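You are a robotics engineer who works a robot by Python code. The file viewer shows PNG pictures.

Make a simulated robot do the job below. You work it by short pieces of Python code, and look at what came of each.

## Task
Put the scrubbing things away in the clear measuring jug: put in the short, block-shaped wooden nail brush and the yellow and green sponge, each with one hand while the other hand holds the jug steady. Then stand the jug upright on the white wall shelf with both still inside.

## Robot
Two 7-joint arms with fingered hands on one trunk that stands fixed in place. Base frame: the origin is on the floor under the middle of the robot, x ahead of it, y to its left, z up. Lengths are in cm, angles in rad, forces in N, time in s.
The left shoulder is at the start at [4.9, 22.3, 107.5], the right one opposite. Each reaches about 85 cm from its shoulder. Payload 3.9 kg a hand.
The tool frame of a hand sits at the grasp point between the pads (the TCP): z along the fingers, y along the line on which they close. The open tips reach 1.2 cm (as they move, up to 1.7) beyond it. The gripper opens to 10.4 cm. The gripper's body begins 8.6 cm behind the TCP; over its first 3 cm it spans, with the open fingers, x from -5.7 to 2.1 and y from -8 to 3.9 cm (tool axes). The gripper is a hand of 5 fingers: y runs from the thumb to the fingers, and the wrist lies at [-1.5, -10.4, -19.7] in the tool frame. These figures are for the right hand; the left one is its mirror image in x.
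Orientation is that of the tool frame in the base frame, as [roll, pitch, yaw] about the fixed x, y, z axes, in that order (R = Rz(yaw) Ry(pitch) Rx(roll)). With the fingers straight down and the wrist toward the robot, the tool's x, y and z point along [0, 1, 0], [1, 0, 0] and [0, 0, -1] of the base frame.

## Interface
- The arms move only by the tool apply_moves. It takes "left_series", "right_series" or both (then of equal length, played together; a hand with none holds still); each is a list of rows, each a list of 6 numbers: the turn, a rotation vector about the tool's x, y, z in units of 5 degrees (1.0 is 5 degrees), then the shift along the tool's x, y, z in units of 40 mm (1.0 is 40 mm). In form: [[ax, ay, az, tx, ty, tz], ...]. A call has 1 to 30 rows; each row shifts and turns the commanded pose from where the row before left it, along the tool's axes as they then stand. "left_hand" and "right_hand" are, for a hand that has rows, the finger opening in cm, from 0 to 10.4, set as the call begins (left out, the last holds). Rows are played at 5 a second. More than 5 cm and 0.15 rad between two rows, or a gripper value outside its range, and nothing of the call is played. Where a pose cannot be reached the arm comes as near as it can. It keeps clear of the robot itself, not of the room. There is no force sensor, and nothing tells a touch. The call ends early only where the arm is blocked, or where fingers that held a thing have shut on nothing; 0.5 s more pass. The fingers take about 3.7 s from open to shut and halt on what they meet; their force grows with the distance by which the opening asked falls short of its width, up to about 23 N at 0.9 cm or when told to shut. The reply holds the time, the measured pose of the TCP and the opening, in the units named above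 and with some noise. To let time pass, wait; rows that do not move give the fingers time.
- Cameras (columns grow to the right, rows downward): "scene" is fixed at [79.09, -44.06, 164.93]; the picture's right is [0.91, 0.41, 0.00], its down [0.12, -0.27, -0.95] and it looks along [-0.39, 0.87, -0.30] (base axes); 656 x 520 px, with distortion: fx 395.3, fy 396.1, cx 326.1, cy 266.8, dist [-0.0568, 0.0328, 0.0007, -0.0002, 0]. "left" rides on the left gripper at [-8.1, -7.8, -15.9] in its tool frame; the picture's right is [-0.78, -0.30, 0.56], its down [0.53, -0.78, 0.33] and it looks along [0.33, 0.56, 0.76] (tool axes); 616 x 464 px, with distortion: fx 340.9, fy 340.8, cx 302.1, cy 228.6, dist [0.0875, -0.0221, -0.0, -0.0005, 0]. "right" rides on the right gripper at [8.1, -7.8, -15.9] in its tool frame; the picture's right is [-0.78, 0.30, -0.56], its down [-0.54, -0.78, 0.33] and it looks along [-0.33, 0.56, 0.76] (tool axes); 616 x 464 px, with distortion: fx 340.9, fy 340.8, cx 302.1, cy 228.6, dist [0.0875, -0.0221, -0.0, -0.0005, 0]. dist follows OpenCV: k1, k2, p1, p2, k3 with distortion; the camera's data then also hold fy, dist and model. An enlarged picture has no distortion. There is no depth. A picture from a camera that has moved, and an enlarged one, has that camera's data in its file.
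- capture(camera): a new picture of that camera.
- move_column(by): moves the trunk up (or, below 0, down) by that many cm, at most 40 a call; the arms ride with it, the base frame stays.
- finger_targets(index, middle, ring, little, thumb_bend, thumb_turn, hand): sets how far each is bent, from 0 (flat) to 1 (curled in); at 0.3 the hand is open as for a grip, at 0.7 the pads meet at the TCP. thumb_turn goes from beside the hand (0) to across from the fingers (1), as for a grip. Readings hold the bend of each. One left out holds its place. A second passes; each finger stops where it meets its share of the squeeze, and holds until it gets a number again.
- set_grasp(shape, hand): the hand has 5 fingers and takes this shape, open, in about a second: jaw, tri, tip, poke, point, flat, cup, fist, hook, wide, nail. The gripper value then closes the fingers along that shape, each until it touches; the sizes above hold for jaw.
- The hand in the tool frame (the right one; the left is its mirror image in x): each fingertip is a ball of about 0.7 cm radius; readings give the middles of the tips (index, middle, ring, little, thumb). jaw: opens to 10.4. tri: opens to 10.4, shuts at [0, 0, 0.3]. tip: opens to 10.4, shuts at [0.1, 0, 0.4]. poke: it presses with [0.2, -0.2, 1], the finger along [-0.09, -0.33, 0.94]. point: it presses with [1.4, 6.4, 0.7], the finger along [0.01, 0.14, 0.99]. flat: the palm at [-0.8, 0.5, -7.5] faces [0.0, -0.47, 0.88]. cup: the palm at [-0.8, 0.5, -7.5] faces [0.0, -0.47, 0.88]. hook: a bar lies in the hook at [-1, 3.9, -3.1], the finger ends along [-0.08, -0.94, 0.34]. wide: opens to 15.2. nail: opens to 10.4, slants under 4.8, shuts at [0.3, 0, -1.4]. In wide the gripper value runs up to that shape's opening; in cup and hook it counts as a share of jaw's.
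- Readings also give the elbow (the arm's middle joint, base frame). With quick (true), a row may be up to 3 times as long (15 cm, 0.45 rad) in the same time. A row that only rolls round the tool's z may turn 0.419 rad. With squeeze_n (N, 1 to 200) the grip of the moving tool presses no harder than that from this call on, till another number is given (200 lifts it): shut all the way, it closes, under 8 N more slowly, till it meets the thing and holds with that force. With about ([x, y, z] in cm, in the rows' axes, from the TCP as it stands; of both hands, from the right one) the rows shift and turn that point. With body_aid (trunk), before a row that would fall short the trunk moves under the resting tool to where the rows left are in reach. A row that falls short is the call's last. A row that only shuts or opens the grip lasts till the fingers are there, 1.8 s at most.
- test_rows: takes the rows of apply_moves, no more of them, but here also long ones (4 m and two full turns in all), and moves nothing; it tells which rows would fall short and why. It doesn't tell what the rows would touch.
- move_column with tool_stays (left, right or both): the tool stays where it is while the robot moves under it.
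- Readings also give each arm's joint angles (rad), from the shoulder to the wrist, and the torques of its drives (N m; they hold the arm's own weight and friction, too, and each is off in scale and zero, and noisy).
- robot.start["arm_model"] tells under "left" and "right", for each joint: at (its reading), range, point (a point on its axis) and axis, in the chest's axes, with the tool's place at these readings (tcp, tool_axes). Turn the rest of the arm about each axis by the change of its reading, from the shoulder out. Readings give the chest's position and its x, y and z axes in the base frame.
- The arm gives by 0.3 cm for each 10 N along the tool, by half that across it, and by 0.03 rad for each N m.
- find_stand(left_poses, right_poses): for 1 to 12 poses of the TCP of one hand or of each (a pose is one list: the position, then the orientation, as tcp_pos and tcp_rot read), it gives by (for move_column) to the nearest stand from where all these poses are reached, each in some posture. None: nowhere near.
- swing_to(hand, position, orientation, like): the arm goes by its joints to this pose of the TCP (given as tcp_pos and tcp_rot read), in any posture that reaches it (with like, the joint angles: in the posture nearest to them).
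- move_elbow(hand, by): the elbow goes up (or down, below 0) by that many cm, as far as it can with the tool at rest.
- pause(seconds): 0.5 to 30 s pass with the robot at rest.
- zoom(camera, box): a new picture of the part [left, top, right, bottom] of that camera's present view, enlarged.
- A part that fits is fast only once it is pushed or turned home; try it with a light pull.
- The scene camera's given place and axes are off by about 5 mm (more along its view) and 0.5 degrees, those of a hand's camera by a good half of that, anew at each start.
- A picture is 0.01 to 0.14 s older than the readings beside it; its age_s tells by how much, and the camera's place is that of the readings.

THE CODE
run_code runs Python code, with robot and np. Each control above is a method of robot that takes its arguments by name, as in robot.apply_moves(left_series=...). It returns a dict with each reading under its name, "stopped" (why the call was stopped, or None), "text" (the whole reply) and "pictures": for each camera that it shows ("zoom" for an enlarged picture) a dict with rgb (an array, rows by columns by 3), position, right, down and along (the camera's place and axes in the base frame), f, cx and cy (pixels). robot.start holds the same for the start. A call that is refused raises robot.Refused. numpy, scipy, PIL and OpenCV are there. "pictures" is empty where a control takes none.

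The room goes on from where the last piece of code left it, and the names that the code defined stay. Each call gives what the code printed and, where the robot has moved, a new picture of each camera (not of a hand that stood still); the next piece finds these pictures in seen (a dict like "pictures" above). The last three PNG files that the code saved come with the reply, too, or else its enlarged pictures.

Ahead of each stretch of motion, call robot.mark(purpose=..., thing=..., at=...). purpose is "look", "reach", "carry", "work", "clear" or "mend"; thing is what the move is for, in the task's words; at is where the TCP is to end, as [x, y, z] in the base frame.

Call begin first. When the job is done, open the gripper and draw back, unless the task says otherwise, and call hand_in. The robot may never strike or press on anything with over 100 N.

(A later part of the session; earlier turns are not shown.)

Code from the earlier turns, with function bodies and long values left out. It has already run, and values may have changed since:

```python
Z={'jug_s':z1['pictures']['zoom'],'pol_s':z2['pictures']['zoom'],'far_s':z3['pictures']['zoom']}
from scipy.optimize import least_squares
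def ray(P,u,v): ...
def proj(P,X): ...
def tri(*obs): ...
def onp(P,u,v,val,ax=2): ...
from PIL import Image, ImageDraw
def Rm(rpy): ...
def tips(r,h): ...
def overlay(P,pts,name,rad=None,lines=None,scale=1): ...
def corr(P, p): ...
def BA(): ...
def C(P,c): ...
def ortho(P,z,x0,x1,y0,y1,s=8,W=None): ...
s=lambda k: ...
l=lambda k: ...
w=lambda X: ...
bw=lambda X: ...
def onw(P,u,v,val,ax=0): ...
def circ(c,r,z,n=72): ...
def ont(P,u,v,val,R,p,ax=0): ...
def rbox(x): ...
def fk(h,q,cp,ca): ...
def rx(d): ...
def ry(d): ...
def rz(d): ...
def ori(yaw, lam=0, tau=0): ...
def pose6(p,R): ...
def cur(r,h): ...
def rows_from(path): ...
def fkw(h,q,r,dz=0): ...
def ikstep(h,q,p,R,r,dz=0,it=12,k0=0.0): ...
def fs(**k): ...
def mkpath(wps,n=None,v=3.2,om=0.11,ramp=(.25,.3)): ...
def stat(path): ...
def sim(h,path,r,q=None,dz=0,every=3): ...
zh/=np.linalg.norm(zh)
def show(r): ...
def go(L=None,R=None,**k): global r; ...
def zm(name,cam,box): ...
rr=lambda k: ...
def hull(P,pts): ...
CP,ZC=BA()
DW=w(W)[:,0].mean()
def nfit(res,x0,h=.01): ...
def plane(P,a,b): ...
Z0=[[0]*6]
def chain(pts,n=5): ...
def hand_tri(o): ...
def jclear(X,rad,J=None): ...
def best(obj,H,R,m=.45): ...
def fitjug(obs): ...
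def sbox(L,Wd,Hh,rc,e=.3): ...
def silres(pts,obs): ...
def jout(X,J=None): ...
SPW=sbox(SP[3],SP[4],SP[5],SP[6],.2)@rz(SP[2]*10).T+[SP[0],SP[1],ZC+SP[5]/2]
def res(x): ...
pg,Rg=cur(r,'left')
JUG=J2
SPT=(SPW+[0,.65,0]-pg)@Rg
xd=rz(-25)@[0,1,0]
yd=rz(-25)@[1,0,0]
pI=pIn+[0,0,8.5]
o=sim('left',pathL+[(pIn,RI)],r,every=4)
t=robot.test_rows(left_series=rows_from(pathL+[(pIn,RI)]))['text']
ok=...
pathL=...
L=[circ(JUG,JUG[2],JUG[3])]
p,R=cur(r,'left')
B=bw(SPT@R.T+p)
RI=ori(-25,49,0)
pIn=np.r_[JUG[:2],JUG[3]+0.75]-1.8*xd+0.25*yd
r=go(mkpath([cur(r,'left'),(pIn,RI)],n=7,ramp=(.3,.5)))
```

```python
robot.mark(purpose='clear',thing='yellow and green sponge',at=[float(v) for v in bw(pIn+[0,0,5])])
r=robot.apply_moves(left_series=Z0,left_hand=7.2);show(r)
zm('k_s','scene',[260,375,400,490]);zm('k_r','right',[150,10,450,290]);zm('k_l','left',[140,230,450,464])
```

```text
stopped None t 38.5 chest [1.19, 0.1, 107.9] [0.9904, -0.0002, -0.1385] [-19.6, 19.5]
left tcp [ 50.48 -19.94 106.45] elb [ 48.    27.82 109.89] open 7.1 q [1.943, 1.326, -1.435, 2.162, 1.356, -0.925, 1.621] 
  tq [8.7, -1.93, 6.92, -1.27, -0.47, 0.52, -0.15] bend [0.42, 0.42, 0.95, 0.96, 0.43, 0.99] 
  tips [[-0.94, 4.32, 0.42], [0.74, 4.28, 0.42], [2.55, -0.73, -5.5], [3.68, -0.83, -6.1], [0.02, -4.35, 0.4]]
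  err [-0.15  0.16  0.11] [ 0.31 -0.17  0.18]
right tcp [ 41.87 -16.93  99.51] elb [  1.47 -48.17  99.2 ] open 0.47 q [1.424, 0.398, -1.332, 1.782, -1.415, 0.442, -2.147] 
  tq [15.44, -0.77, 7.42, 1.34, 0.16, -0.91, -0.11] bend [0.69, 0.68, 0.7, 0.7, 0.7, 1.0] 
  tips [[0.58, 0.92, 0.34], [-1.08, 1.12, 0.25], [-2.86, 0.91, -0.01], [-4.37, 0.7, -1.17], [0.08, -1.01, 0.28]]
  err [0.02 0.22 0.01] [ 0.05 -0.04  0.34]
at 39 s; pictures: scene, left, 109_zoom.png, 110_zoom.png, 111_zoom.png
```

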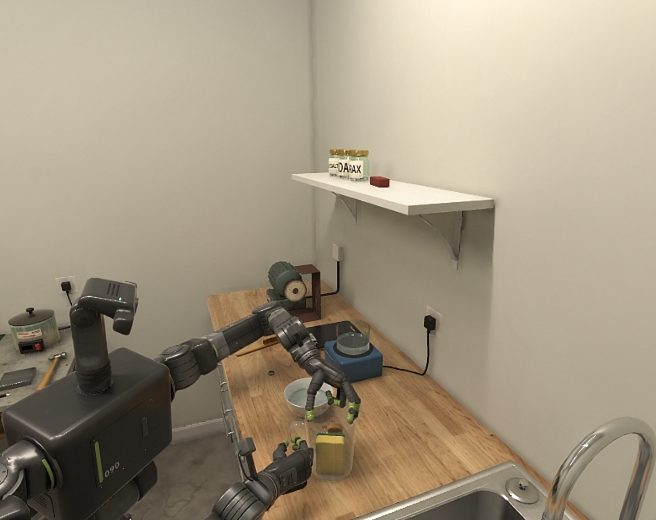

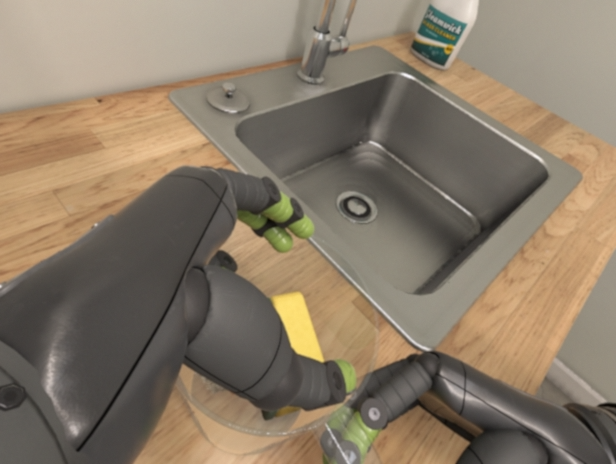

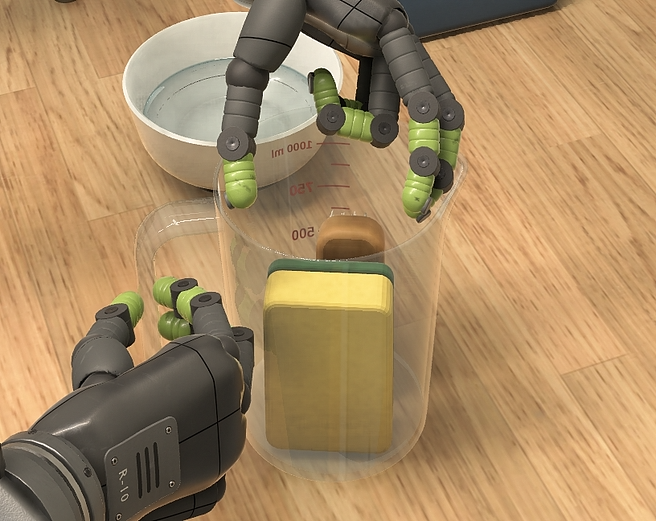

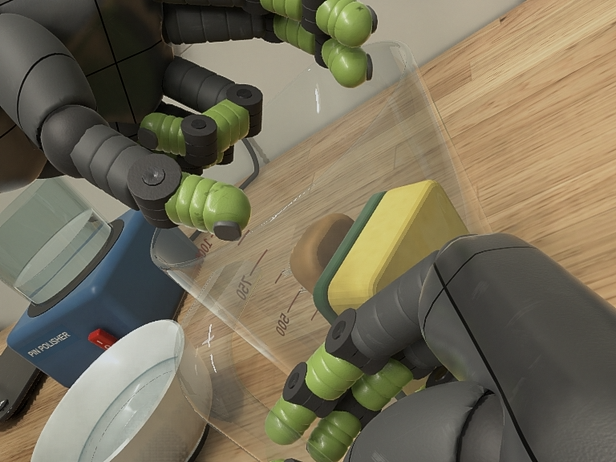

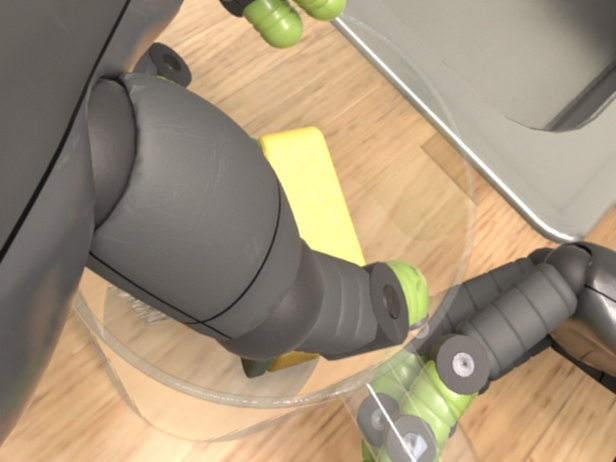

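```python
zm('sh1','scene',[395,165,505,252]);zm('bowl_s','scene',[270,360,355,428]);zm('bowl_r','right',[100,180,300,330])
sh=onw(s('shelf_s'),606,244,DW);print('shelf back corner top',sh,'front',onw(s('shelf_s'),350,266,sh[1],1),'back edge',onw(s('shelf_s'),300,191,DW))
print('red block',onw(s('shelf_s'),262,212,sh[2],2),onw(s('shelf_s'),294,210,sh[2],2))
for yaw in (30,45,60):
  for a in (79,82):
    p,R=np.array([a,1,161.]),ori(yaw,75,0)
    print(yaw,a,fs(left_poses=[pose6(p,R)]),robot.test_rows(left_series=rows_from([cur(r,'left'),(p,R)]))['text'].split('\n')[0])
```

```text
shelf back corner top [ 94.66 -14.63 150.82] front [ 71.08 -14.63 150.68] back edge [ 94.66  33.83 150.79]
red block [ 80.72  17.04 150.82] [ 84.39  17.1  150.82]
30 79 by: None left hand would fall short: row 1 (row 1: the arm is stretched; short by 9.7 cm and 0.157 rad; the last pose is in reach with the trunk moved by 15.0 cm; with body_aid the robot looks for a place from which the rows are in reach)
30 82 by: None left hand would fall short: row 1 (row 1: the arm is stretched; short by 12.0 cm and 0.192 rad; the last pose is in reach with the trunk moved by 15.0 cm; with body_aid the robot looks for a place from which the rows are in reach)
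45 79 by: None left hand would fall short: row 1 (row 1: joint 4 at its end (1 is at the shoulder); short by 7.7 cm and 0.14 rad; the last pose is in reach with the trunk moved by 10.0 cm; with body_aid the robot looks for a place from which the rows are in reach)
45 82 by: None left hand would fall short: row 1 (row 1: the arm is stretched; short by 9.9 cm and 0.192 rad; the last pose is in reach with the trunk moved by 15.0 cm; with body_aid the robot looks for a place from which the rows are in reach)
60 79 by: None left hand would fall short: row 1 (row 1: the arm is stretched; short by 7.2 cm and 0.157 rad; the last pose is in reach with the trunk moved by 10.0 cm; with body_aid the robot looks for a place from which the rows are in reach)
60 82 by: None left hand would fall short: row 1 (row 1: joint 4 at its end (1 is at the shoulder); short by 9.2 cm and 0.209 rad; the last pose is in reach with the trunk moved by 15.0 cm; with body_aid the robot looks for a place from which the rows are in reach)
at 39 s; pictures: scene, 113_zoom.png, 114_zoom.png, 115_zoom.png
```

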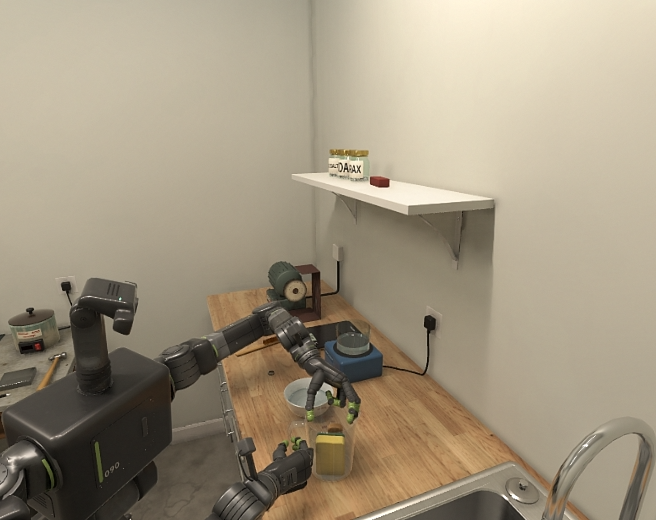

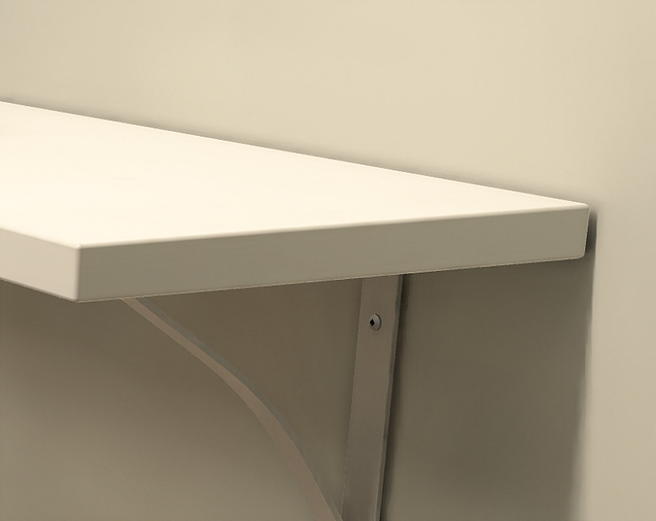

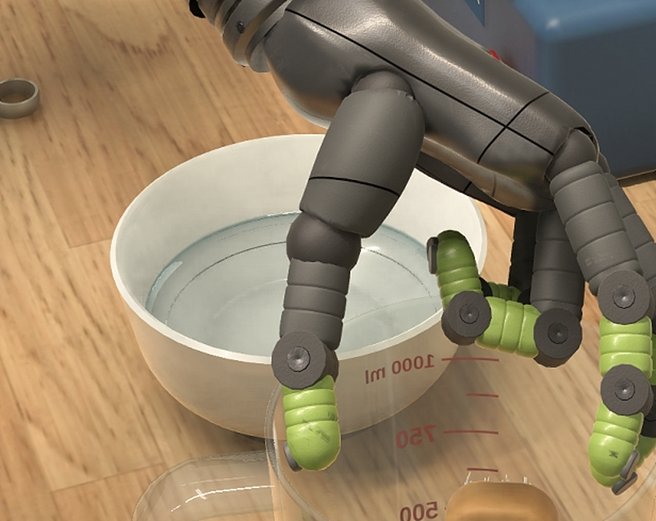

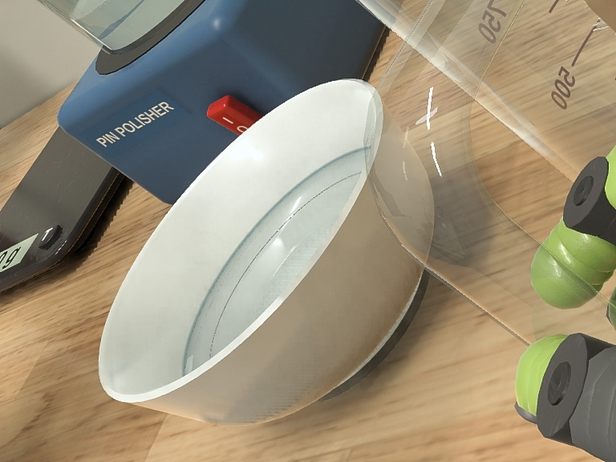

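```python
ob=[(s('bowl_s'),[(110,250),(135,190),(200,150),(300,133),(485,225),(150,325),(230,359)]),(rr('bowl_r'),[(99,370),(125,280),(190,185),(280,103),(350,79),(382,110),(350,215),(260,325),(135,403)])]
f=least_squares(lambda x:np.array([np.linalg.norm(onw(P,u,v,x[2],2)[:2]-x[:2])-x[3] for P,L in ob for u,v in L]),[53,3,97,7]);print('bowl',f.x,f.fun);BOWL=f.x
JC=np.r_[JUG[:2],0]
RG=ori(-20,74,0);xd=rz(-20)@[0,1,0];yd=rz(-20)@[1,0,0]
pG=JC+[0,0,99.8]-0.3*xd
p,R=cur(r,'left');pre=JC+8.5*xd+[0,0,108]
pathL=mkpath([(p,R),(p+1.2*xd+[0,0,2.8],ori(-24,51,0)),(JC+4.5*xd+[0,0,109.8],ori(-22,58,0)),(pre,ori(-20,66,0))],n=9)
H=hand_tri(7.2)
def jsurf(X,rad,J=None):
    # distance of spheres to the jug's wall (either side)
    J=JUG if J is None else J
    d=X[:,:2]-J[:2];rho=np.linalg.norm(d,axis=1);z=np.minimum(X[:,2],J[3]);ang=np.degrees(np.arctan2(d[:,1],d[:,0]))+8
    ro=J[4]+(J[2]-J[4])*(z-ZC)/(J[3]-ZC)+1.45*np.maximum(0,1-abs(ang)/35)*np.clip((z-J[3]+4)/4,0,1)**2
    return np.hypot(rho-ro,X[:,2]-z)-rad
print(stat(pathL),np.array([jsurf(H[:,:3]@R.T+p,H[:,3]).min() for p,R in pathL]))
o=sim('left',pathL+[(pG+4*xd+[0,0,1.5],RG),(pG,RG)],r,every=1)
pr,Rr=cur(r,'right')
pathR=mkpath([(pr,Rr),(pr-zh*4+[0,0,.3],Rr),(pr-zh*10+[-3,0,3],Rr)],n=7)
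print(robot.test_rows(left_series=rows_from(pathL+[(pG+4*xd+[0,0,1.5],RG),(pG,RG)]),right_series=rows_from([pathR[0]]*4+pathR))['text'])
```

```text
bowl [52.6   2.78 97.46  6.98] [-0.16  0.04  0.04 -0.1   0.09 -0.04  0.09 -0.01 -0.01  0.09  0.1  -0.19 -0.11  0.13 -0.02  0.07]
(9, np.float64(2.1), np.float64(0.06)) [0.42 0.69 1.66 2.88 3.49 2.68 2.35 2.57 2.97 3.14]
0 tcp [ 50.48 -19.94 106.45] elb [ 48.1   27.87 109.9 ] wr [ 47.63  -1.22 118.35] q [ 1.94  1.33 -1.44  2.16  1.36 -0.92  1.62] 0.0
1 tcp [ 50.51 -19.83 106.9 ] elb [ 48.05  27.95 109.96] wr [ 47.65  -1.06 118.71] q [ 1.95  1.33 -1.43  2.16  1.37 -0.93  1.62] 0.0
2 tcp [ 50.65 -19.45 108.17] elb [ 47.9   28.21 110.11] wr [ 47.76  -0.53 119.73] q [ 1.97  1.34 -1.41  2.15  1.4  -0.94  1.61] 0.0
3 tcp [ 51.03 -18.45 109.56] elb [ 47.38  29.12 110.03] wr [ 48.09   0.75 120.66] q [ 1.98  1.37 -1.4   2.14  1.45 -0.94  1.59] 0.0
4 tcp [ 51.68 -16.78 110.1 ] elb [ 46.29  30.9  109.45] wr [ 48.68   2.79 120.51] q [ 1.98  1.43 -1.39  2.15  1.49 -0.9   1.55] 0.0
5 tcp [ 52.44 -14.83 109.97] elb [ 44.71  33.07 108.63] wr [ 49.36   5.16 119.5 ] q [ 1.96  1.52 -1.39  2.16  1.54 -0.84  1.51] 0.0
6 tcp [ 53.12 -13.   109.4 ] elb [ 42.9   35.14 107.86] wr [ 49.93   7.43 117.92] q [ 1.94  1.61 -1.41  2.18  1.58 -0.75  1.46] 0.0
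7 tcp [ 53.67 -11.51 108.66] elb [ 41.19  36.79 107.28] wr [ 50.35   9.3  116.15] q [ 1.91  1.68 -1.44  2.19  1.62 -0.66  1.41] 0.0
8 tcp [ 53.97 -10.66 108.17] elb [ 40.17  37.66 106.99] wr [ 50.56  10.35 115.03] q [ 1.9   1.72 -1.46  2.2   1.65 -0.6   1.38] 0.0
9 tcp [ 54.07 -10.38 108.  ] elb [ 39.84  37.93 106.9 ] wr [ 50.62  10.7  114.66] q [ 1.9   1.74 -1.47  2.2   1.66 -0.58  1.36] 0.0
10 tcp [ 52.43 -14.89 101.3 ] elb [ 41.8   36.22 106.9 ] wr [ 49.25   6.89 105.3 ] q [ 1.82  1.66 -1.76  2.26  0.87 -0.22  2.06] 0.0
11 tcp [ 51.06 -18.65  99.8 ] elb [ 44.75  33.06 107.36] wr [ 47.88   3.13 103.79] q [ 1.9   1.52 -1.9   2.27  0.32 -0.3   2.62] 0.0
every row is in reach
left fingertips at the last pose, as now bent (base frame): [[53.6, 24.0, 100.5], [53.4, 24.4, 98.9], [46.3, 27.8, 98.8], [45.7, 28.6, 97.9], [45.5, 20.6, 99.7]]
right fingertips at the last pose, as now bent (base frame): [[45.2, 7.7, 102.9], [45.7, 7.3, 101.3], [46.0, 6.5, 99.8], [46.8, 5.2, 98.7], [43.8, 6.4, 102.4]]
at 39 s; pictures: scene
```

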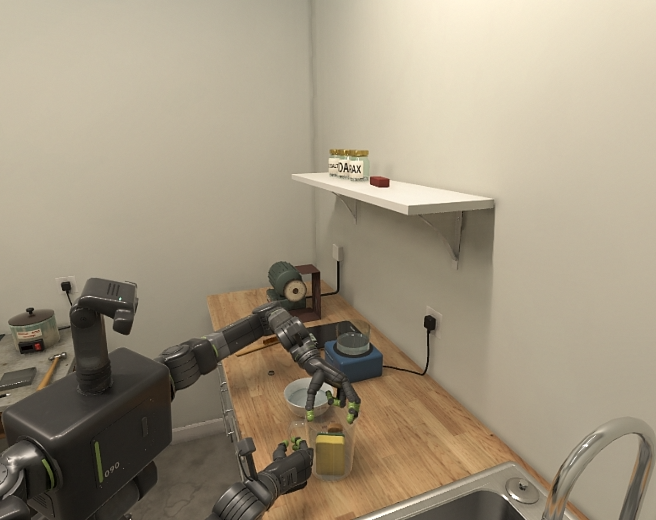

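```python
robot.mark(purpose='clear',thing='yellow and green sponge',at=[float(v) for v in bw(pre)])
r=go(pathL)
robot.mark(purpose='reach',thing='clear measuring jug',at=[float(v) for v in bw(pG)])
r=robot.set_grasp(shape='wide',hand='left');show(r)
zm('w_s','scene',[255,330,395,445]);zm('w_l','left',[100,120,500,464]);zm('w_r','right',[60,0,420,280])
```

```text
stopped None t 40.8 chest [1.17, 0.19, 107.87] [0.9904, -0.0003, -0.138] [-19.6, 19.5]
left tcp [ 54.1  -10.28 107.97] elb [ 39.74  37.87 107.06] open 7.12 q [1.861, 1.738, -1.435, 2.203, 1.665, -0.574, 1.368] 
  tq [4.09, -1.31, 7.06, -0.64, 0.1, 1.1, -0.19] bend [0.42, 0.42, 0.95, 0.96, 0.43, 0.99] 
  tips [[-0.94, 4.32, 0.42], [0.74, 4.28, 0.42], [2.55, -0.73, -5.5], [3.62, -0.74, -6.2], [0.02, -4.35, 0.4]]
  err [ 0.03  0.1  -0.03] [-0.19  0.    0.05]
right tcp [ 41.85 -16.93  99.49] elb [  1.47 -48.17  99.2 ] open 0.59 q [1.424, 0.398, -1.33, 1.78, -1.414, 0.443, -2.149] 
  tq [15.2, -0.27, 7.73, 1.75, 0.24, -1.23, 0.03] bend [0.69, 0.68, 0.69, 0.7, 0.69, 1.0] 
  tips [[0.65, 0.89, 0.38], [-0.94, 1.07, 0.4], [-2.86, 0.91, -0.01], [-4.37, 0.7, -1.17], [-0.04, -1.01, 0.31]]
  err [ 0.    0.22 -0.01] [-0.05  0.09  0.33]
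stopped None t 41.7 chest [1.19, 0.18, 107.87] [0.9904, -0.0002, -0.1382] [-19.6, 19.5]
left tcp [ 54.1  -10.3  107.97] elb [ 39.86  37.83 107.37] open 14.93 q [1.861, 1.738, -1.435, 2.203, 1.665, -0.576, 1.367] 
  tq [4.69, -1.38, 7.21, -0.5, -0.13, 1.07, -0.14] bend [0.15, 0.17, 0.17, 0.16, 0.0, 1.0] 
  tips [[-0.69, 8.19, -1.22], [1.09, 8.06, -1.18], [2.76, 7.94, -1.34], [4.64, 6.72, -2.7], [0.0, -8.28, -1.37]]
  err [ 0.04  0.08 -0.03] [-0.19  0.    0.05]
right tcp [ 41.86 -16.93  99.49] elb [  1.47 -48.17  99.2 ] open 0.57 q [1.422, 0.398, -1.33, 1.78, -1.414, 0.443, -2.149] 
  tq [15.31, -0.57, 8.09, 1.99, 0.19, -1.25, -0.01] bend [0.69, 0.68, 0.69, 0.7, 0.69, 1.0] 
  tips [[0.65, 0.89, 0.38], [-0.94, 1.07, 0.4], [-2.86, 0.91, -0.01], [-4.37, 0.7, -1.17], [-0.04, -1.01, 0.31]]
  err [ 0.01  0.22 -0.01] [-0.05  0.09  0.33]
at 42 s; pictures: scene, left, 133_zoom.png, 134_zoom.png, 135_zoom.png
```

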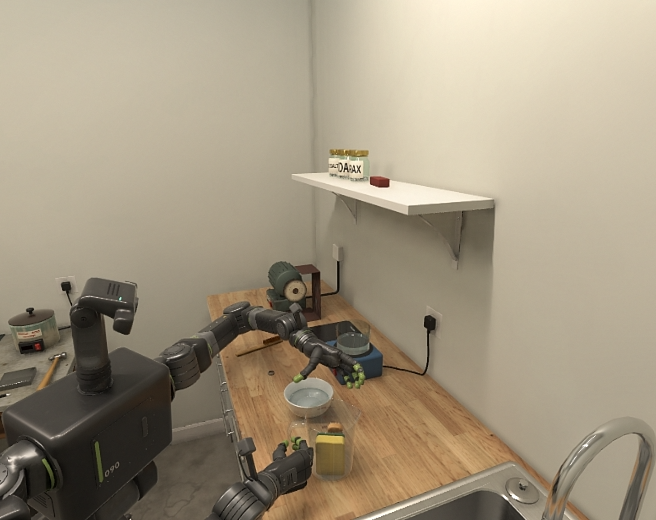

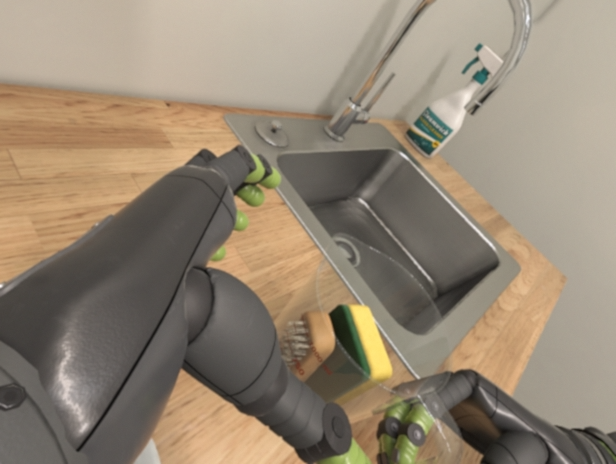

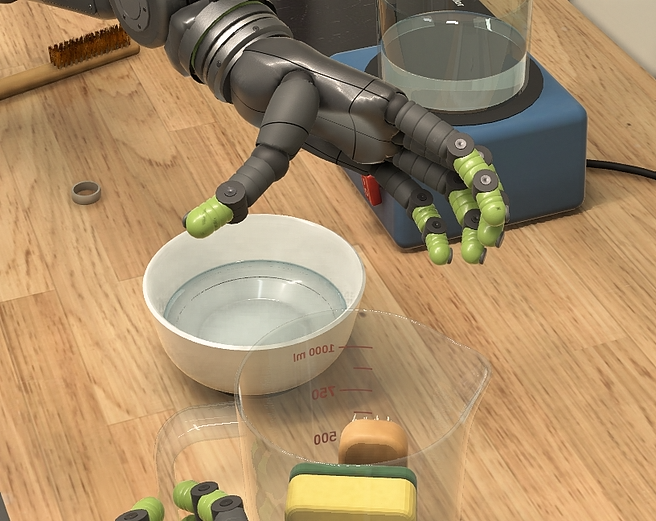

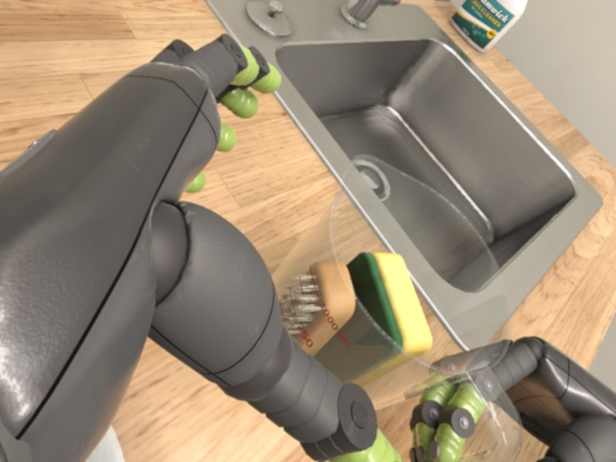

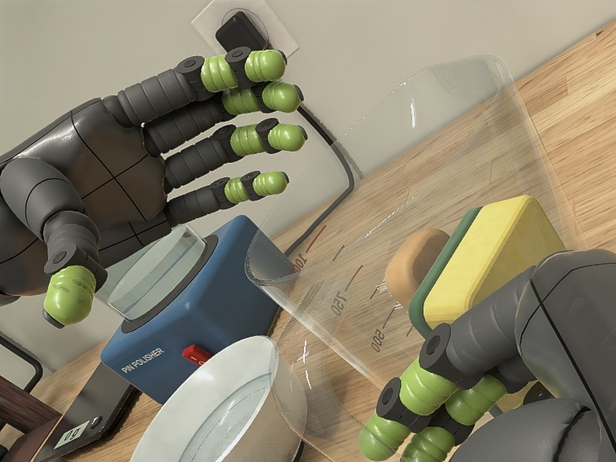

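```python
Rl2,pl2=Rm(r['left_tcp_rot']),np.array(r['left_tcp_pos'])
for nm,a,b in [('iMCP',(397,106),(113,108)),('iPIP',(460,149),(192,78)),('iDIP',(484,185),(238,69)),('itip',(493,212),(270,65)),('mPIP',(480,158),(212,104)),('mDIP',(494,196),(252,99)),('mtip',(489,235),(283,96)),
   ('rPIP',(452,182),(222,145)),('rDIP',(469,219),(262,138)),('rtip',(472,252),(288,138)),('lPIP',(420,205),(217,196)),('lDIP',(433,231),(248,186)),('ltip',(438,255),(274,183)),('lMCP',(375,165),(168,212)),
   ('tIP',(231,201),(76,262)),('tM',(267,163),(72,232)),('ttip',(199,224),(67,303))]:
    X,e=tri((s('w_s'),*a),(rr('w_r'),*b));print(nm,(X-pl2)@Rl2,e)
```

```text
iMCP [-1.72  2.84 -7.65] [0.14, 0.14]
iPIP [-1.28  6.24 -5.04] [0.18, 0.18]
iDIP [-1.05  7.43 -2.84] [0.18, 0.18]
itip [-1.01  7.82 -1.08] [0.11, 0.11]
mPIP [ 1.    7.51 -6.05] [0.26, 0.26]
mDIP [ 1.06  8.13 -3.55] [0.24, 0.24]
mtip [ 0.54  7.6  -0.75] [0.23, 0.23]
rPIP [ 2.56  6.01 -5.39] [0.13, 0.13]
rDIP [ 2.56  6.81 -2.95] [0.12, 0.12]
rtip [ 2.46  6.77 -0.89] [0.22, 0.22]
lPIP [ 4.64  4.09 -5.46] [0.34, 0.34]
lDIP [ 4.3   4.78 -3.44] [0.25, 0.25]
ltip [ 4.12  5.01 -1.7 ] [0.16, 0.16]
lMCP [ 4.07  1.72 -7.56] [0.03, 0.03]
tIP [-0.89 -6.41 -2.06] [0.0, 0.0]
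tM [-0.41 -4.5  -4.81] [0.04, 0.04]
ttip [-0.67 -8.19 -0.85] [0.08, 0.08]
at 42 s; pictures: none, as the robot has not moved
```

```python
FW={'i':[[-1.35,2.9,-8,1.1],[-1.1,6.4,-5.2,.85],[-.85,7.65,-2.9,.78],[-.69,8.19,-1.22,.7]],'m':[[.9,3,-8,1.1],[1,7.3,-5.7,.85],[1.05,8.1,-2.95,.78],[1.09,8.06,-1.18,.7]],
    'r':[[2.9,2.7,-8.1,1.1],[2.8,6.6,-5.5,.85],[2.8,7.7,-3,.78],[2.76,7.94,-1.34,.7]],'l':[[4.6,2.1,-8.4,1.0],[4.6,4.9,-5.9,.75],[4.6,6.1,-4.2,.7],[4.64,6.72,-2.7,.62]],
    't':[[0,-3.5,-8.6,1.5],[0,-4.7,-5.2,1.05],[0,-6.45,-2.35,.9],[0,-8.28,-1.37,.8]]}
FJ={'i':[[-1.35,2.9,-8,1.1],[-1,4.6,-3.7,.85],[-.8,5.4,-1.2,.78],[-.6,5.8,.3,.7]],'m':[[.9,3,-8,1.1],[1,6.1,-4.2,.85],[1.05,6.4,-1.3,.78],[1.09,5.9,.4,.7]],
    'r':[[2.9,2.7,-8.1,1.1],[2.8,5.2,-4.2,.85],[2.8,5.9,-1.6,.78],[2.8,6,0,.7]],'l':[[4.6,2.1,-8.4,1.0],[4.5,4.6,-5.4,.75],[4.4,5.3,-3.4,.7],[4.3,5.65,-1.9,.62]],
    't':[[0,-3.5,-8.6,1.5],[0,-4.43,-5.0,1.05],[0,-5.35,-1.7,.9],[0,-5.93,.2,.8]]}
def fing(k,t): return chain(np.array(FW[k])*(1-t)+np.array(FJ[k])*t,9)
def contacts(p,R,yaw):
    out=[]
    for k in 'imrlt':
        for t in np.arange(0,2.0,.02):
            F=fing(k,t);X=F[:,:3]@R.T+p;c=jsurf(X,F[:,3])
            if c.min()<=0: break
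        i=c.argmin();d=(X[i]-JC)@rz(yaw);out.append(f"{k}: t{t:.2f} seg{i/9:.1f} ang{np.degrees(np.arctan2(d[1],abs(d[0]))):.0f}")
    return ' | '.join(out)
for lam in (72,85):
  R=ori(-20,lam,0)
  for dep in (-.5,0,.5,1.0,1.5):
    for yc in (-.4,0,.5):
        print(lam,dep,yc,contacts(JC+[0,0,100.3]-dep*xd-yc*yd,R,-20))
```

```text
72 -0.5 -0.4 i: t0.80 seg1.4 ang26 | m: t1.08 seg2.9 ang3 | r: t1.26 seg2.9 ang10 | l: t1.86 seg2.9 ang29 | t: t0.02 seg1.6 ang35
72 -0.5 0 i: t0.66 seg1.4 ang28 | m: t0.92 seg2.9 ang5 | r: t1.06 seg2.9 ang12 | l: t1.62 seg2.9 ang32 | t: t0.38 seg1.7 ang30
72 -0.5 0.5 i: t0.48 seg1.6 ang28 | m: t0.70 seg2.9 ang9 | r: t0.84 seg2.9 ang15 | l: t1.30 seg2.9 ang35 | t: t0.80 seg1.8 ang24
72 0 -0.4 i: t0.72 seg1.2 ang28 | m: t1.08 seg2.9 ang-2 | r: t1.22 seg2.8 ang7 | l: t1.70 seg2.9 ang26 | t: t0.00 seg1.3 ang38
72 0 0 i: t0.56 seg1.3 ang27 | m: t0.90 seg2.9 ang1 | r: t1.02 seg2.9 ang8 | l: t1.42 seg2.9 ang28 | t: t0.06 seg1.3 ang36
72 0 0.5 i: t0.38 seg1.3 ang30 | m: t0.68 seg2.9 ang4 | r: t0.78 seg2.9 ang11 | l: t1.12 seg2.9 ang31 | t: t0.60 seg1.6 ang27
72 0.5 -0.4 i: t0.56 seg0.7 ang39 | m: t1.10 seg2.9 ang-7 | r: t1.18 seg2.6 ang7 | l: t1.54 seg2.9 ang22 | t: t0.00 seg1.2 ang38
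72 0.5 0 i: t0.36 seg0.6 ang45 | m: t0.90 seg2.9 ang-4 | r: t1.00 seg2.6 ang9 | l: t1.26 seg2.9 ang24 | t: t0.00 seg1.2 ang36
72 0.5 0.5 i: t0.08 seg0.3 ang57 | m: t0.66 seg2.9 ang-0 | r: t0.74 seg2.7 ang10 | l: t0.94 seg2.9 ang27 | t: t0.28 seg1.3 ang30
72 1.0 -0.4 i: t0.26 seg0.3 ang49 | m: t1.14 seg2.9 ang-12 | r: t1.14 seg1.7 ang17 | l: t1.42 seg2.9 ang18 | t: t0.00 seg1.1 ang39
72 1.0 0 i: t0.00 seg0.2 ang56 | m: t0.94 seg2.9 ang-9 | r: t0.96 seg1.7 ang20 | l: t1.12 seg2.9 ang20 | t: t0.00 seg1.1 ang36
72 1.0 0.5 i: t0.00 seg0.2 ang59 | m: t0.68 seg2.9 ang-5 | r: t0.70 seg2.4 ang10 | l: t0.78 seg2.9 ang23 | t: t0.00 seg0.9 ang37
72 1.5 -0.4 i: t0.00 seg0.0 ang60 | m: t1.22 seg0.4 ang43 | r: t1.06 seg1.4 ang19 | l: t1.30 seg2.9 ang14 | t: t0.00 seg0.8 ang43
72 1.5 0 i: t0.00 seg0.1 ang58 | m: t0.90 seg0.4 ang45 | r: t0.86 seg1.6 ang19 | l: t1.00 seg2.8 ang18 | t: t0.00 seg0.9 ang36
72 1.5 0.5 i: t0.00 seg0.2 ang57 | m: t0.44 seg0.2 ang59 | r: t0.64 seg1.6 ang22 | l: t0.64 seg2.8 ang21 | t: t0.00 seg0.9 ang34
85 -0.5 -0.4 i: t0.88 seg1.7 ang23 | m: t1.08 seg2.9 ang1 | r: t1.22 seg2.8 ang6 | l: t1.62 seg2.9 ang23 | t: t0.16 seg1.7 ang32
85 -0.5 0 i: t0.72 seg1.8 ang22 | m: t0.90 seg2.9 ang3 | r: t1.02 seg2.9 ang7 | l: t1.34 seg2.9 ang25 | t: t0.48 seg1.8 ang27
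85 -0.5 0.5 i: t0.56 seg1.8 ang25 | m: t0.68 seg2.9 ang7 | r: t0.78 seg2.9 ang10 | l: t1.00 seg2.9 ang28 | t: t0.86 seg1.9 ang21
85 0 -0.4 i: t0.80 seg1.6 ang22 | m: t1.10 seg2.9 ang-4 | r: t1.18 seg2.6 ang6 | l: t1.48 seg2.9 ang19 | t: t0.00 seg1.4 ang36
85 0 0 i: t0.66 seg1.6 ang24 | m: t0.90 seg2.9 ang-1 | r: t1.00 seg2.7 ang6 | l: t1.20 seg2.9 ang21 | t: t0.24 seg1.6 ang30
85 0 0.5 i: t0.48 seg1.6 ang27 | m: t0.66 seg2.9 ang2 | r: t0.76 seg2.8 ang7 | l: t0.84 seg2.9 ang24 | t: t0.70 seg1.7 ang24
85 0.5 -0.4 i: t0.72 seg1.3 ang24 | m: t1.12 seg2.9 ang-9 | r: t1.16 seg1.7 ang17 | l: t1.36 seg2.9 ang15 | t: t0.00 seg1.3 ang36
85 0.5 0 i: t0.56 seg1.3 ang26 | m: t0.92 seg2.9 ang-6 | r: t0.96 seg2.3 ang8 | l: t1.06 seg2.9 ang17 | t: t0.00 seg1.3 ang34
85 0.5 0.5 i: t0.38 seg1.4 ang26 | m: t0.66 seg2.9 ang-3 | r: t0.72 seg2.4 ang9 | l: t0.70 seg2.9 ang20 | t: t0.48 seg1.4 ang28
85 1.0 -0.4 i: t0.62 seg0.7 ang39 | m: t1.18 seg2.9 ang-15 | r: t1.10 seg1.6 ang16 | l: t1.28 seg2.7 ang14 | t: t0.00 seg1.2 ang36
85 1.0 0 i: t0.44 seg0.7 ang41 | m: t0.96 seg2.9 ang-12 | r: t0.90 seg1.6 ang19 | l: t0.96 seg2.7 ang17 | t: t0.00 seg1.2 ang34
85 1.0 0.5 i: t0.20 seg0.6 ang49 | m: t0.68 seg2.9 ang-7 | r: t0.66 seg1.7 ang19 | l: t0.56 seg2.7 ang20 | t: t0.10 seg1.2 ang32
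85 1.5 -0.4 i: t0.40 seg0.4 ang45 | m: t1.26 seg2.7 ang-17 | r: t1.02 seg1.3 ang18 | l: t1.18 seg2.4 ang14 | t: t0.00 seg1.1 ang36
85 1.5 0 i: t0.14 seg0.3 ang52 | m: t1.02 seg2.7 ang-13 | r: t0.82 seg1.4 ang18 | l: t0.82 seg2.3 ang18 | t: t0.00 seg1.1 ang34
85 1.5 0.5 i: t0.00 seg0.3 ang55 | m: t0.70 seg0.4 ang49 | r: t0.58 seg1.4 ang21 | l: t0.42 seg2.3 ang22 | t: t0.00 seg0.9 ang35
at 42 s; pictures: none, as the robot has not moved
```

```python
RG=ori(-20,73,0);pG=JC+[0,0,100.3]+0.05*xd-0.6*yd
p,R=cur(r,'left')
pathL=mkpath([(p,R),(pG+4.5*xd+[0,0,2.6],ori(-20,71,0)),(pG,RG)],n=11,ramp=(.35,.5))
F=np.vstack([fing(k,0) for k in 'imrlt'])
print(np.array([jsurf(F[:,:3]@R.T+p,F[:,3]).min() for p,R in pathL]))
low=np.array([[5.8,y,z] for y,z in [(3,-8),(0,-10),(-3,-11.5),(-5,-12.9),(-3,-9),(-6,-11)]])
for p,R in pathL[-7:]:
    X=low@R.T+p;print(np.hypot(np.maximum(0,np.linalg.norm(X[:,:2]-BOWL[:2],axis=1)-BOWL[3]),np.maximum(0,X[:,2]-BOWL[2])))
pr,Rr=cur(r,'right')
pathR=[(pr,Rr)]*3+mkpath([(pr,Rr),(pr-zh*4+[-.3,0,.3],Rr),(pr-zh*10+[-3,0,3],Rr)],n=8)
print(len(pathL),len(pathR));print(robot.test_rows(left_series=rows_from(pathL),right_series=rows_from(pathR))['text'])
overlay(rr('w_r'),None,'a.png',lines=[circ(JUG,JUG[2],JUG[3])]);overlay(s('w_s'),None,'b.png',lines=[circ(JUG,JUG[2],JUG[3])]);overlay(l('w_l'),None,'c.png',lines=[circ(JUG,JUG[2],JUG[3])])
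```

```text
[6.5  6.33 5.81 5.04 3.9  3.05 2.34 1.85 1.35 0.92 0.64 0.52]
[4.46 3.85 4.35 4.82 3.52 4.18]
[4.38 2.56 2.99 3.44 2.2  2.83]
[4.96 2.16 2.08 2.51 1.58 1.92]
[5.66 2.51 1.44 1.86 2.04 1.29]
[6.26 3.02 1.07 1.42 2.69 1.01]
[6.64 3.38 1.11 1.15 3.14 1.17]
[6.77 3.51 1.18 1.06 3.3  1.27]
12 12
every row is in reach
left fingertips at the last pose, as now bent (base frame): [[55.7, 27.1, 101.2], [55.4, 27.4, 99.6], [55.0, 28.0, 98.0], [53.2, 29.1, 96.6], [40.6, 20.5, 100.7]]
right fingertips at the last pose, as now bent (base frame): [[45.2, 7.7, 103.0], [45.7, 7.3, 101.4], [46.0, 6.5, 99.7], [46.8, 5.2, 98.7], [43.8, 6.4, 102.3]]
at 42 s; pictures: scene, a.png, b.png, c.png
```

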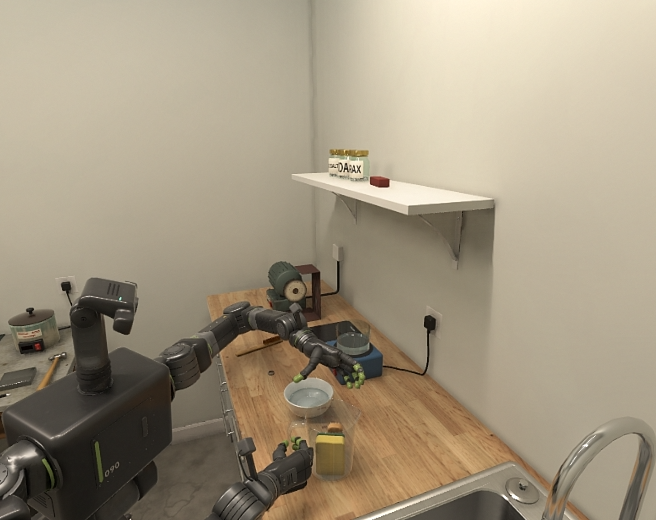

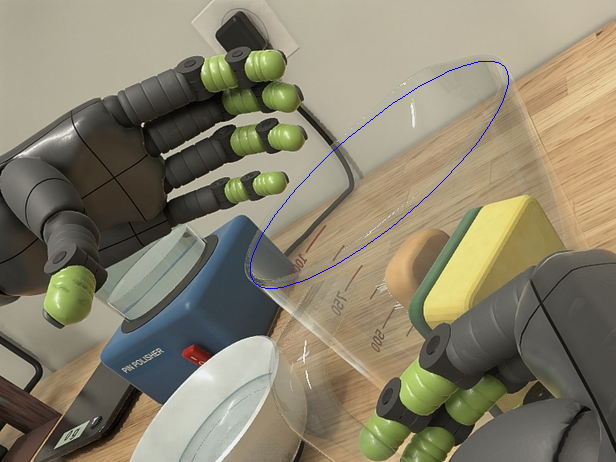

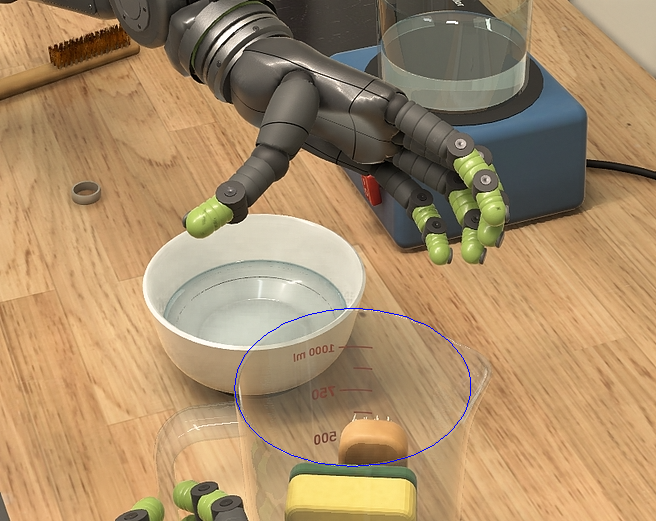

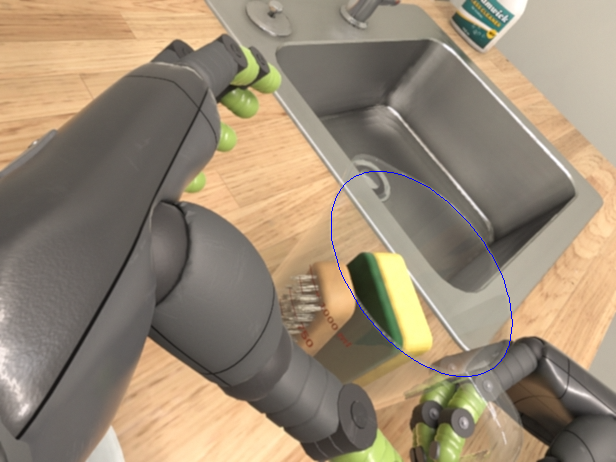

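```python
r=go(pathL,pathR,right_hand=2.7)
L=[circ(JUG,JUG[2],JUG[3]),circ(JUG,JUG[4],ZC)]
def look3(L,bs=[245,360,405,490],bl=[100,120,500,464],br=[60,30,420,310]):
    zm('a_s','scene',bs);zm('a_l','left',bl);zm('a_r','right',br)
    for nm,P in zip('abc',[s('a_s'),l('a_l'),rr('a_r')]): overlay(P,None,nm+'.png',lines=L)
look3(L)
```

```text
stopped None t 44.4 chest [1.07, 0.01, 107.75] [0.9904, -0.0001, -0.1383] [-19.6, 19.5]
left tcp [ 50.59 -18.11 100.15] elb [ 44.19  33.49 107.23] open 15.2 q [1.735, 1.548, -1.7, 2.297, 0.489, -0.318, 2.447] 
  tq [5.92, 0.22, 7.25, 0.99, -0.41, 0.58, -0.14] bend [0.14, 0.16, 0.13, 0.01, 0.0, 1.0] 
  tips [[-0.65, 8.12, -1.43], [1.17, 8.35, -1.34], [2.75, 8.25, -1.7], [4.51, 7.67, -3.57], [-0.03, -8.41, -1.49]]
  err [-0.03  0.   -0.15] [ 0.23  0.3  -0.07]
right tcp [ 36.57 -26.81 102.27] elb [ -5.79 -50.25  98.31] open 2.91 q [1.335, 0.614, -1.093, 1.791, -1.126, 0.691, -2.433] 
  tq [14.91, 0.66, 7.29, 1.53, 0.52, -0.82, -0.14] bend [0.6, 0.6, 0.6, 0.6, 0.58, 1.0] 
  tips [[0.59, 2.08, 0.42], [-1.11, 2.11, 0.4], [-2.68, 2.2, 0.05], [-4.3, 2.26, -1.2], [-0.01, -2.26, 0.35]]
  err [-0.04 -0.14 -0.22] [ 0.11 -0.02  0.  ]
at 44 s; pictures: scene, right, left, a.png, b.png, c.png
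```

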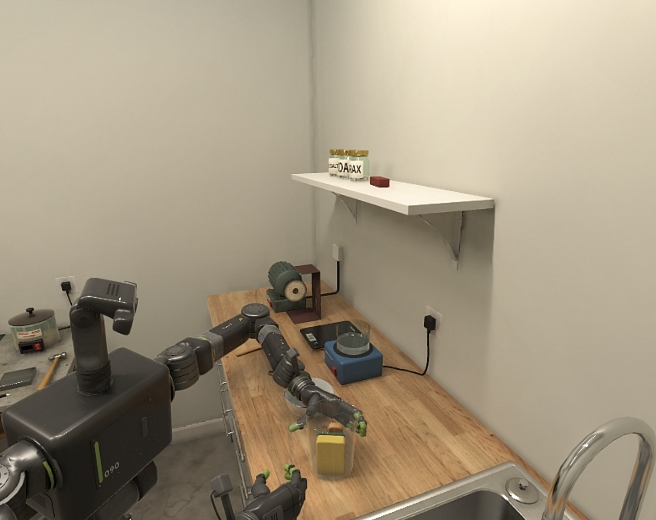

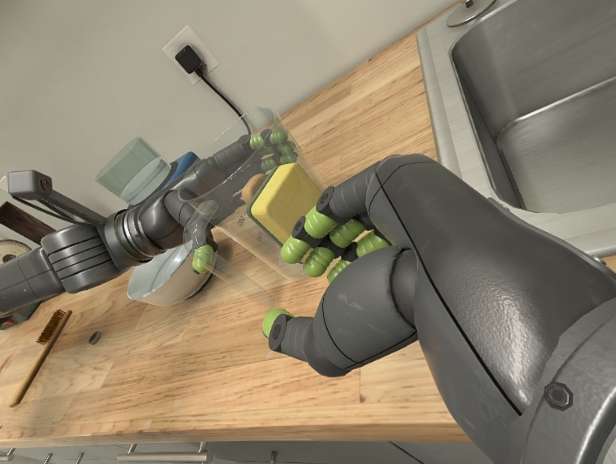

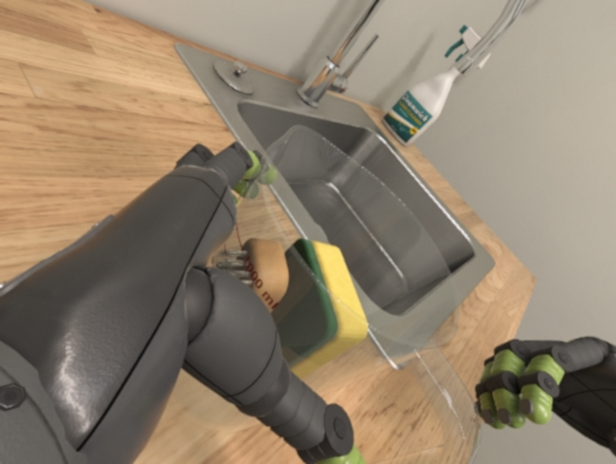

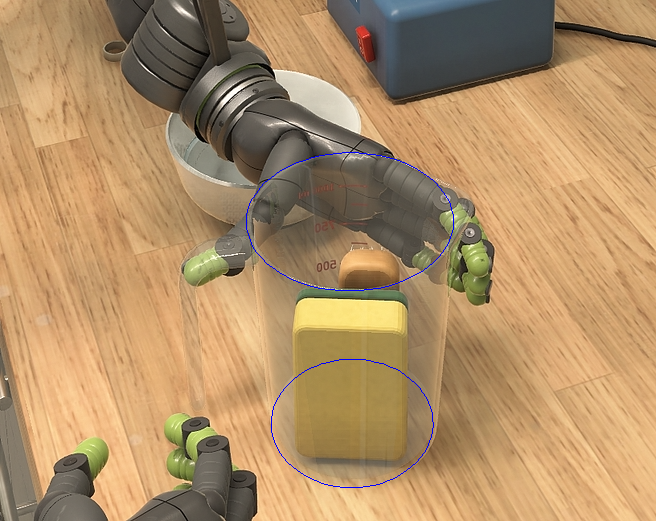

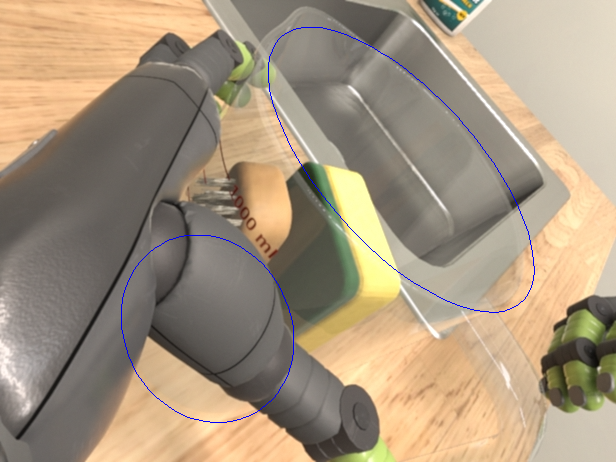

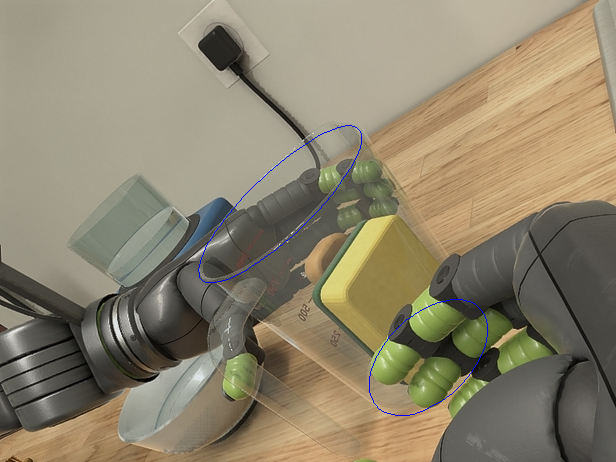

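```python
Z['ref_l']=Z['a_l'];Z['ref_s']=Z['a_s'];Z['ref_r']=Z['a_r'];rref=r
r=robot.apply_moves(left_series=Z0,left_hand=8.5,squeeze_n=16);show(r)
look3(L)
```

```text
stopped None t 46.0 chest [1.08, 0.03, 107.75] [0.9904, -0.0002, -0.1384] [-19.6, 19.6]
left tcp [ 50.59 -18.1  100.16] elb [ 43.85  33.74 107.01] open 11.61 q [1.735, 1.55, -1.7, 2.299, 0.483, -0.318, 2.452] 
  tq [6.58, 0.38, 7.54, 1.25, -0.3, 0.55, -0.14] bend [0.27, 0.28, 0.3, 0.3, 0.17, 0.97] 
  tips [[-0.62, 6.57, -0.05], [1.13, 6.24, 0.08], [2.8, 5.95, 0.02], [4.26, 5.79, -1.82], [-0.14, -6.48, -0.18]]
  err [-0.03  0.02 -0.14] [ 0.2   0.21 -0.02]
right tcp [ 36.57 -26.79 102.28] elb [ -5.79 -50.25  98.31] open 2.91 q [1.335, 0.614, -1.093, 1.791, -1.126, 0.691, -2.433] 
  tq [14.69, 1.31, 7.73, 2.05, 0.44, -0.92, -0.02] bend [0.6, 0.6, 0.6, 0.6, 0.58, 1.0] 
  tips [[0.59, 2.08, 0.42], [-1.11, 2.11, 0.4], [-2.68, 2.2, 0.05], [-4.3, 2.26, -1.2], [-0.01, -2.26, 0.35]]
  err [-0.04 -0.13 -0.21] [ 0.11 -0.02  0.  ]
at 46 s; pictures: scene, left, a.png, b.png, c.png
```

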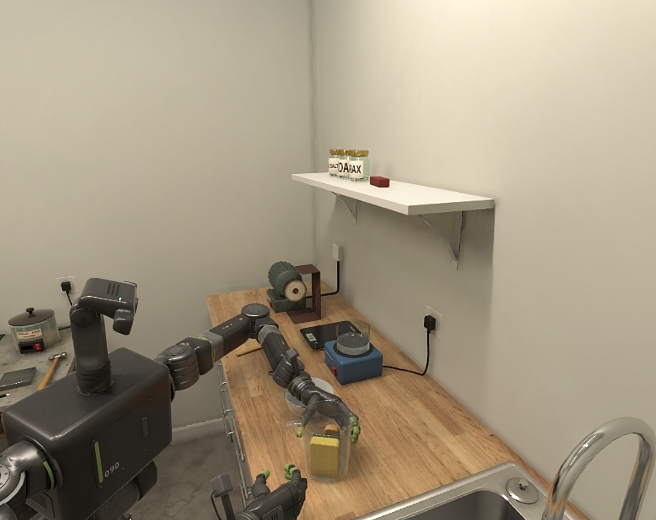

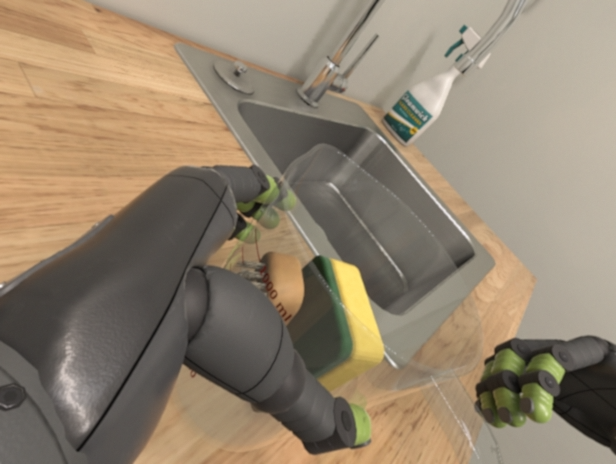

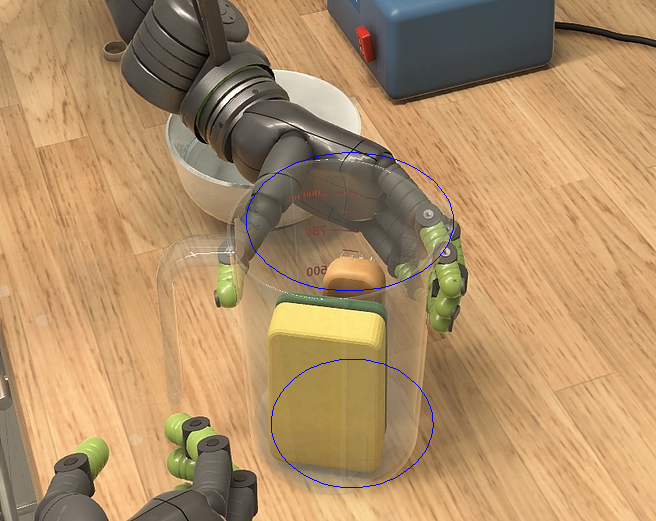

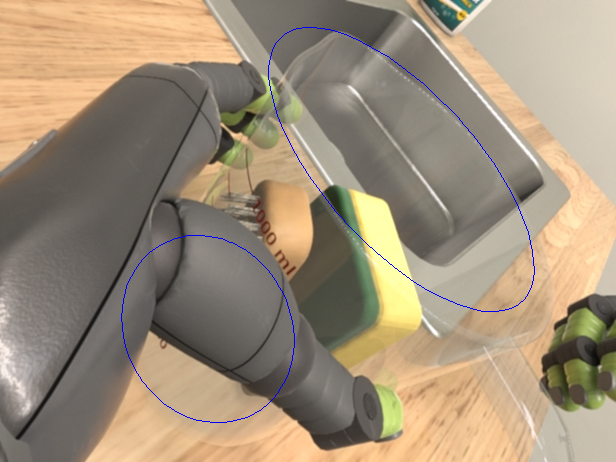

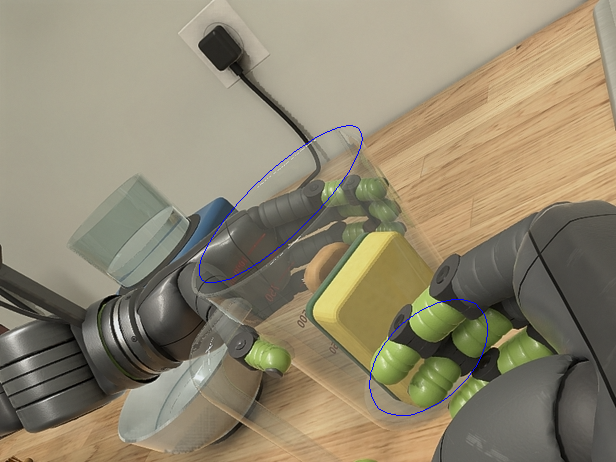

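```python
Z['g0_l']=Z['a_l'];Z['g0_s']=Z['a_s'];rg0=r
pShelf=np.array([80,0,160.3])
robot.mark(purpose='carry',thing='clear measuring jug',at=[float(v) for v in bw(pShelf)])
p,R=cur(r,'left')
r=go(mkpath([(p,R),(p+[0,0,2.2],R)],n=4,ramp=(.5,.5)))
look3(L)
Image.fromarray(np.hstack([Z['g0_l']['rgb'],Z['a_l']['rgb']]).astype(np.uint8)).save('b.png')
```

```text
stopped None t 47.2 chest [1.1, 0.02, 107.75] [0.9904, -0.0002, -0.1385] [-19.6, 19.6]
left tcp [ 50.58 -18.25 102.38] elb [ 44.21  33.61 107.26] open 11.34 q [1.78, 1.548, -1.658, 2.304, 0.689, -0.36, 2.295] 
  tq [7.4, 0.07, 8.26, 0.08, -0.42, 1.02, -0.1] bend [0.27, 0.28, 0.31, 0.33, 0.38, 0.97] 
  tips [[-0.49, 6.52, -0.07], [1.06, 6.33, 0.22], [2.83, 5.92, -0.05], [4.31, 5.53, -1.74], [-0.14, -6.48, -0.18]]
  err [-0.01 -0.16  0.02] [ 0.12  0.01 -0.28]
right tcp [ 36.57 -26.81 102.27] elb [ -5.79 -50.25  98.31] open 2.91 q [1.335, 0.614, -1.093, 1.792, -1.126, 0.691, -2.433] 
  tq [15.15, 0.25, 7.01, 1.46, 0.43, -0.9, -0.12] bend [0.6, 0.6, 0.6, 0.6, 0.58, 1.0] 
  tips [[0.59, 2.08, 0.42], [-1.11, 2.11, 0.4], [-2.68, 2.2, 0.05], [-4.3, 2.26, -1.2], [-0.01, -2.26, 0.35]]
  err [-0.04 -0.14 -0.22] [ 0.11 -0.02  0.  ]
at 47 s; pictures: scene, left, a.png, c.png, b.png
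```

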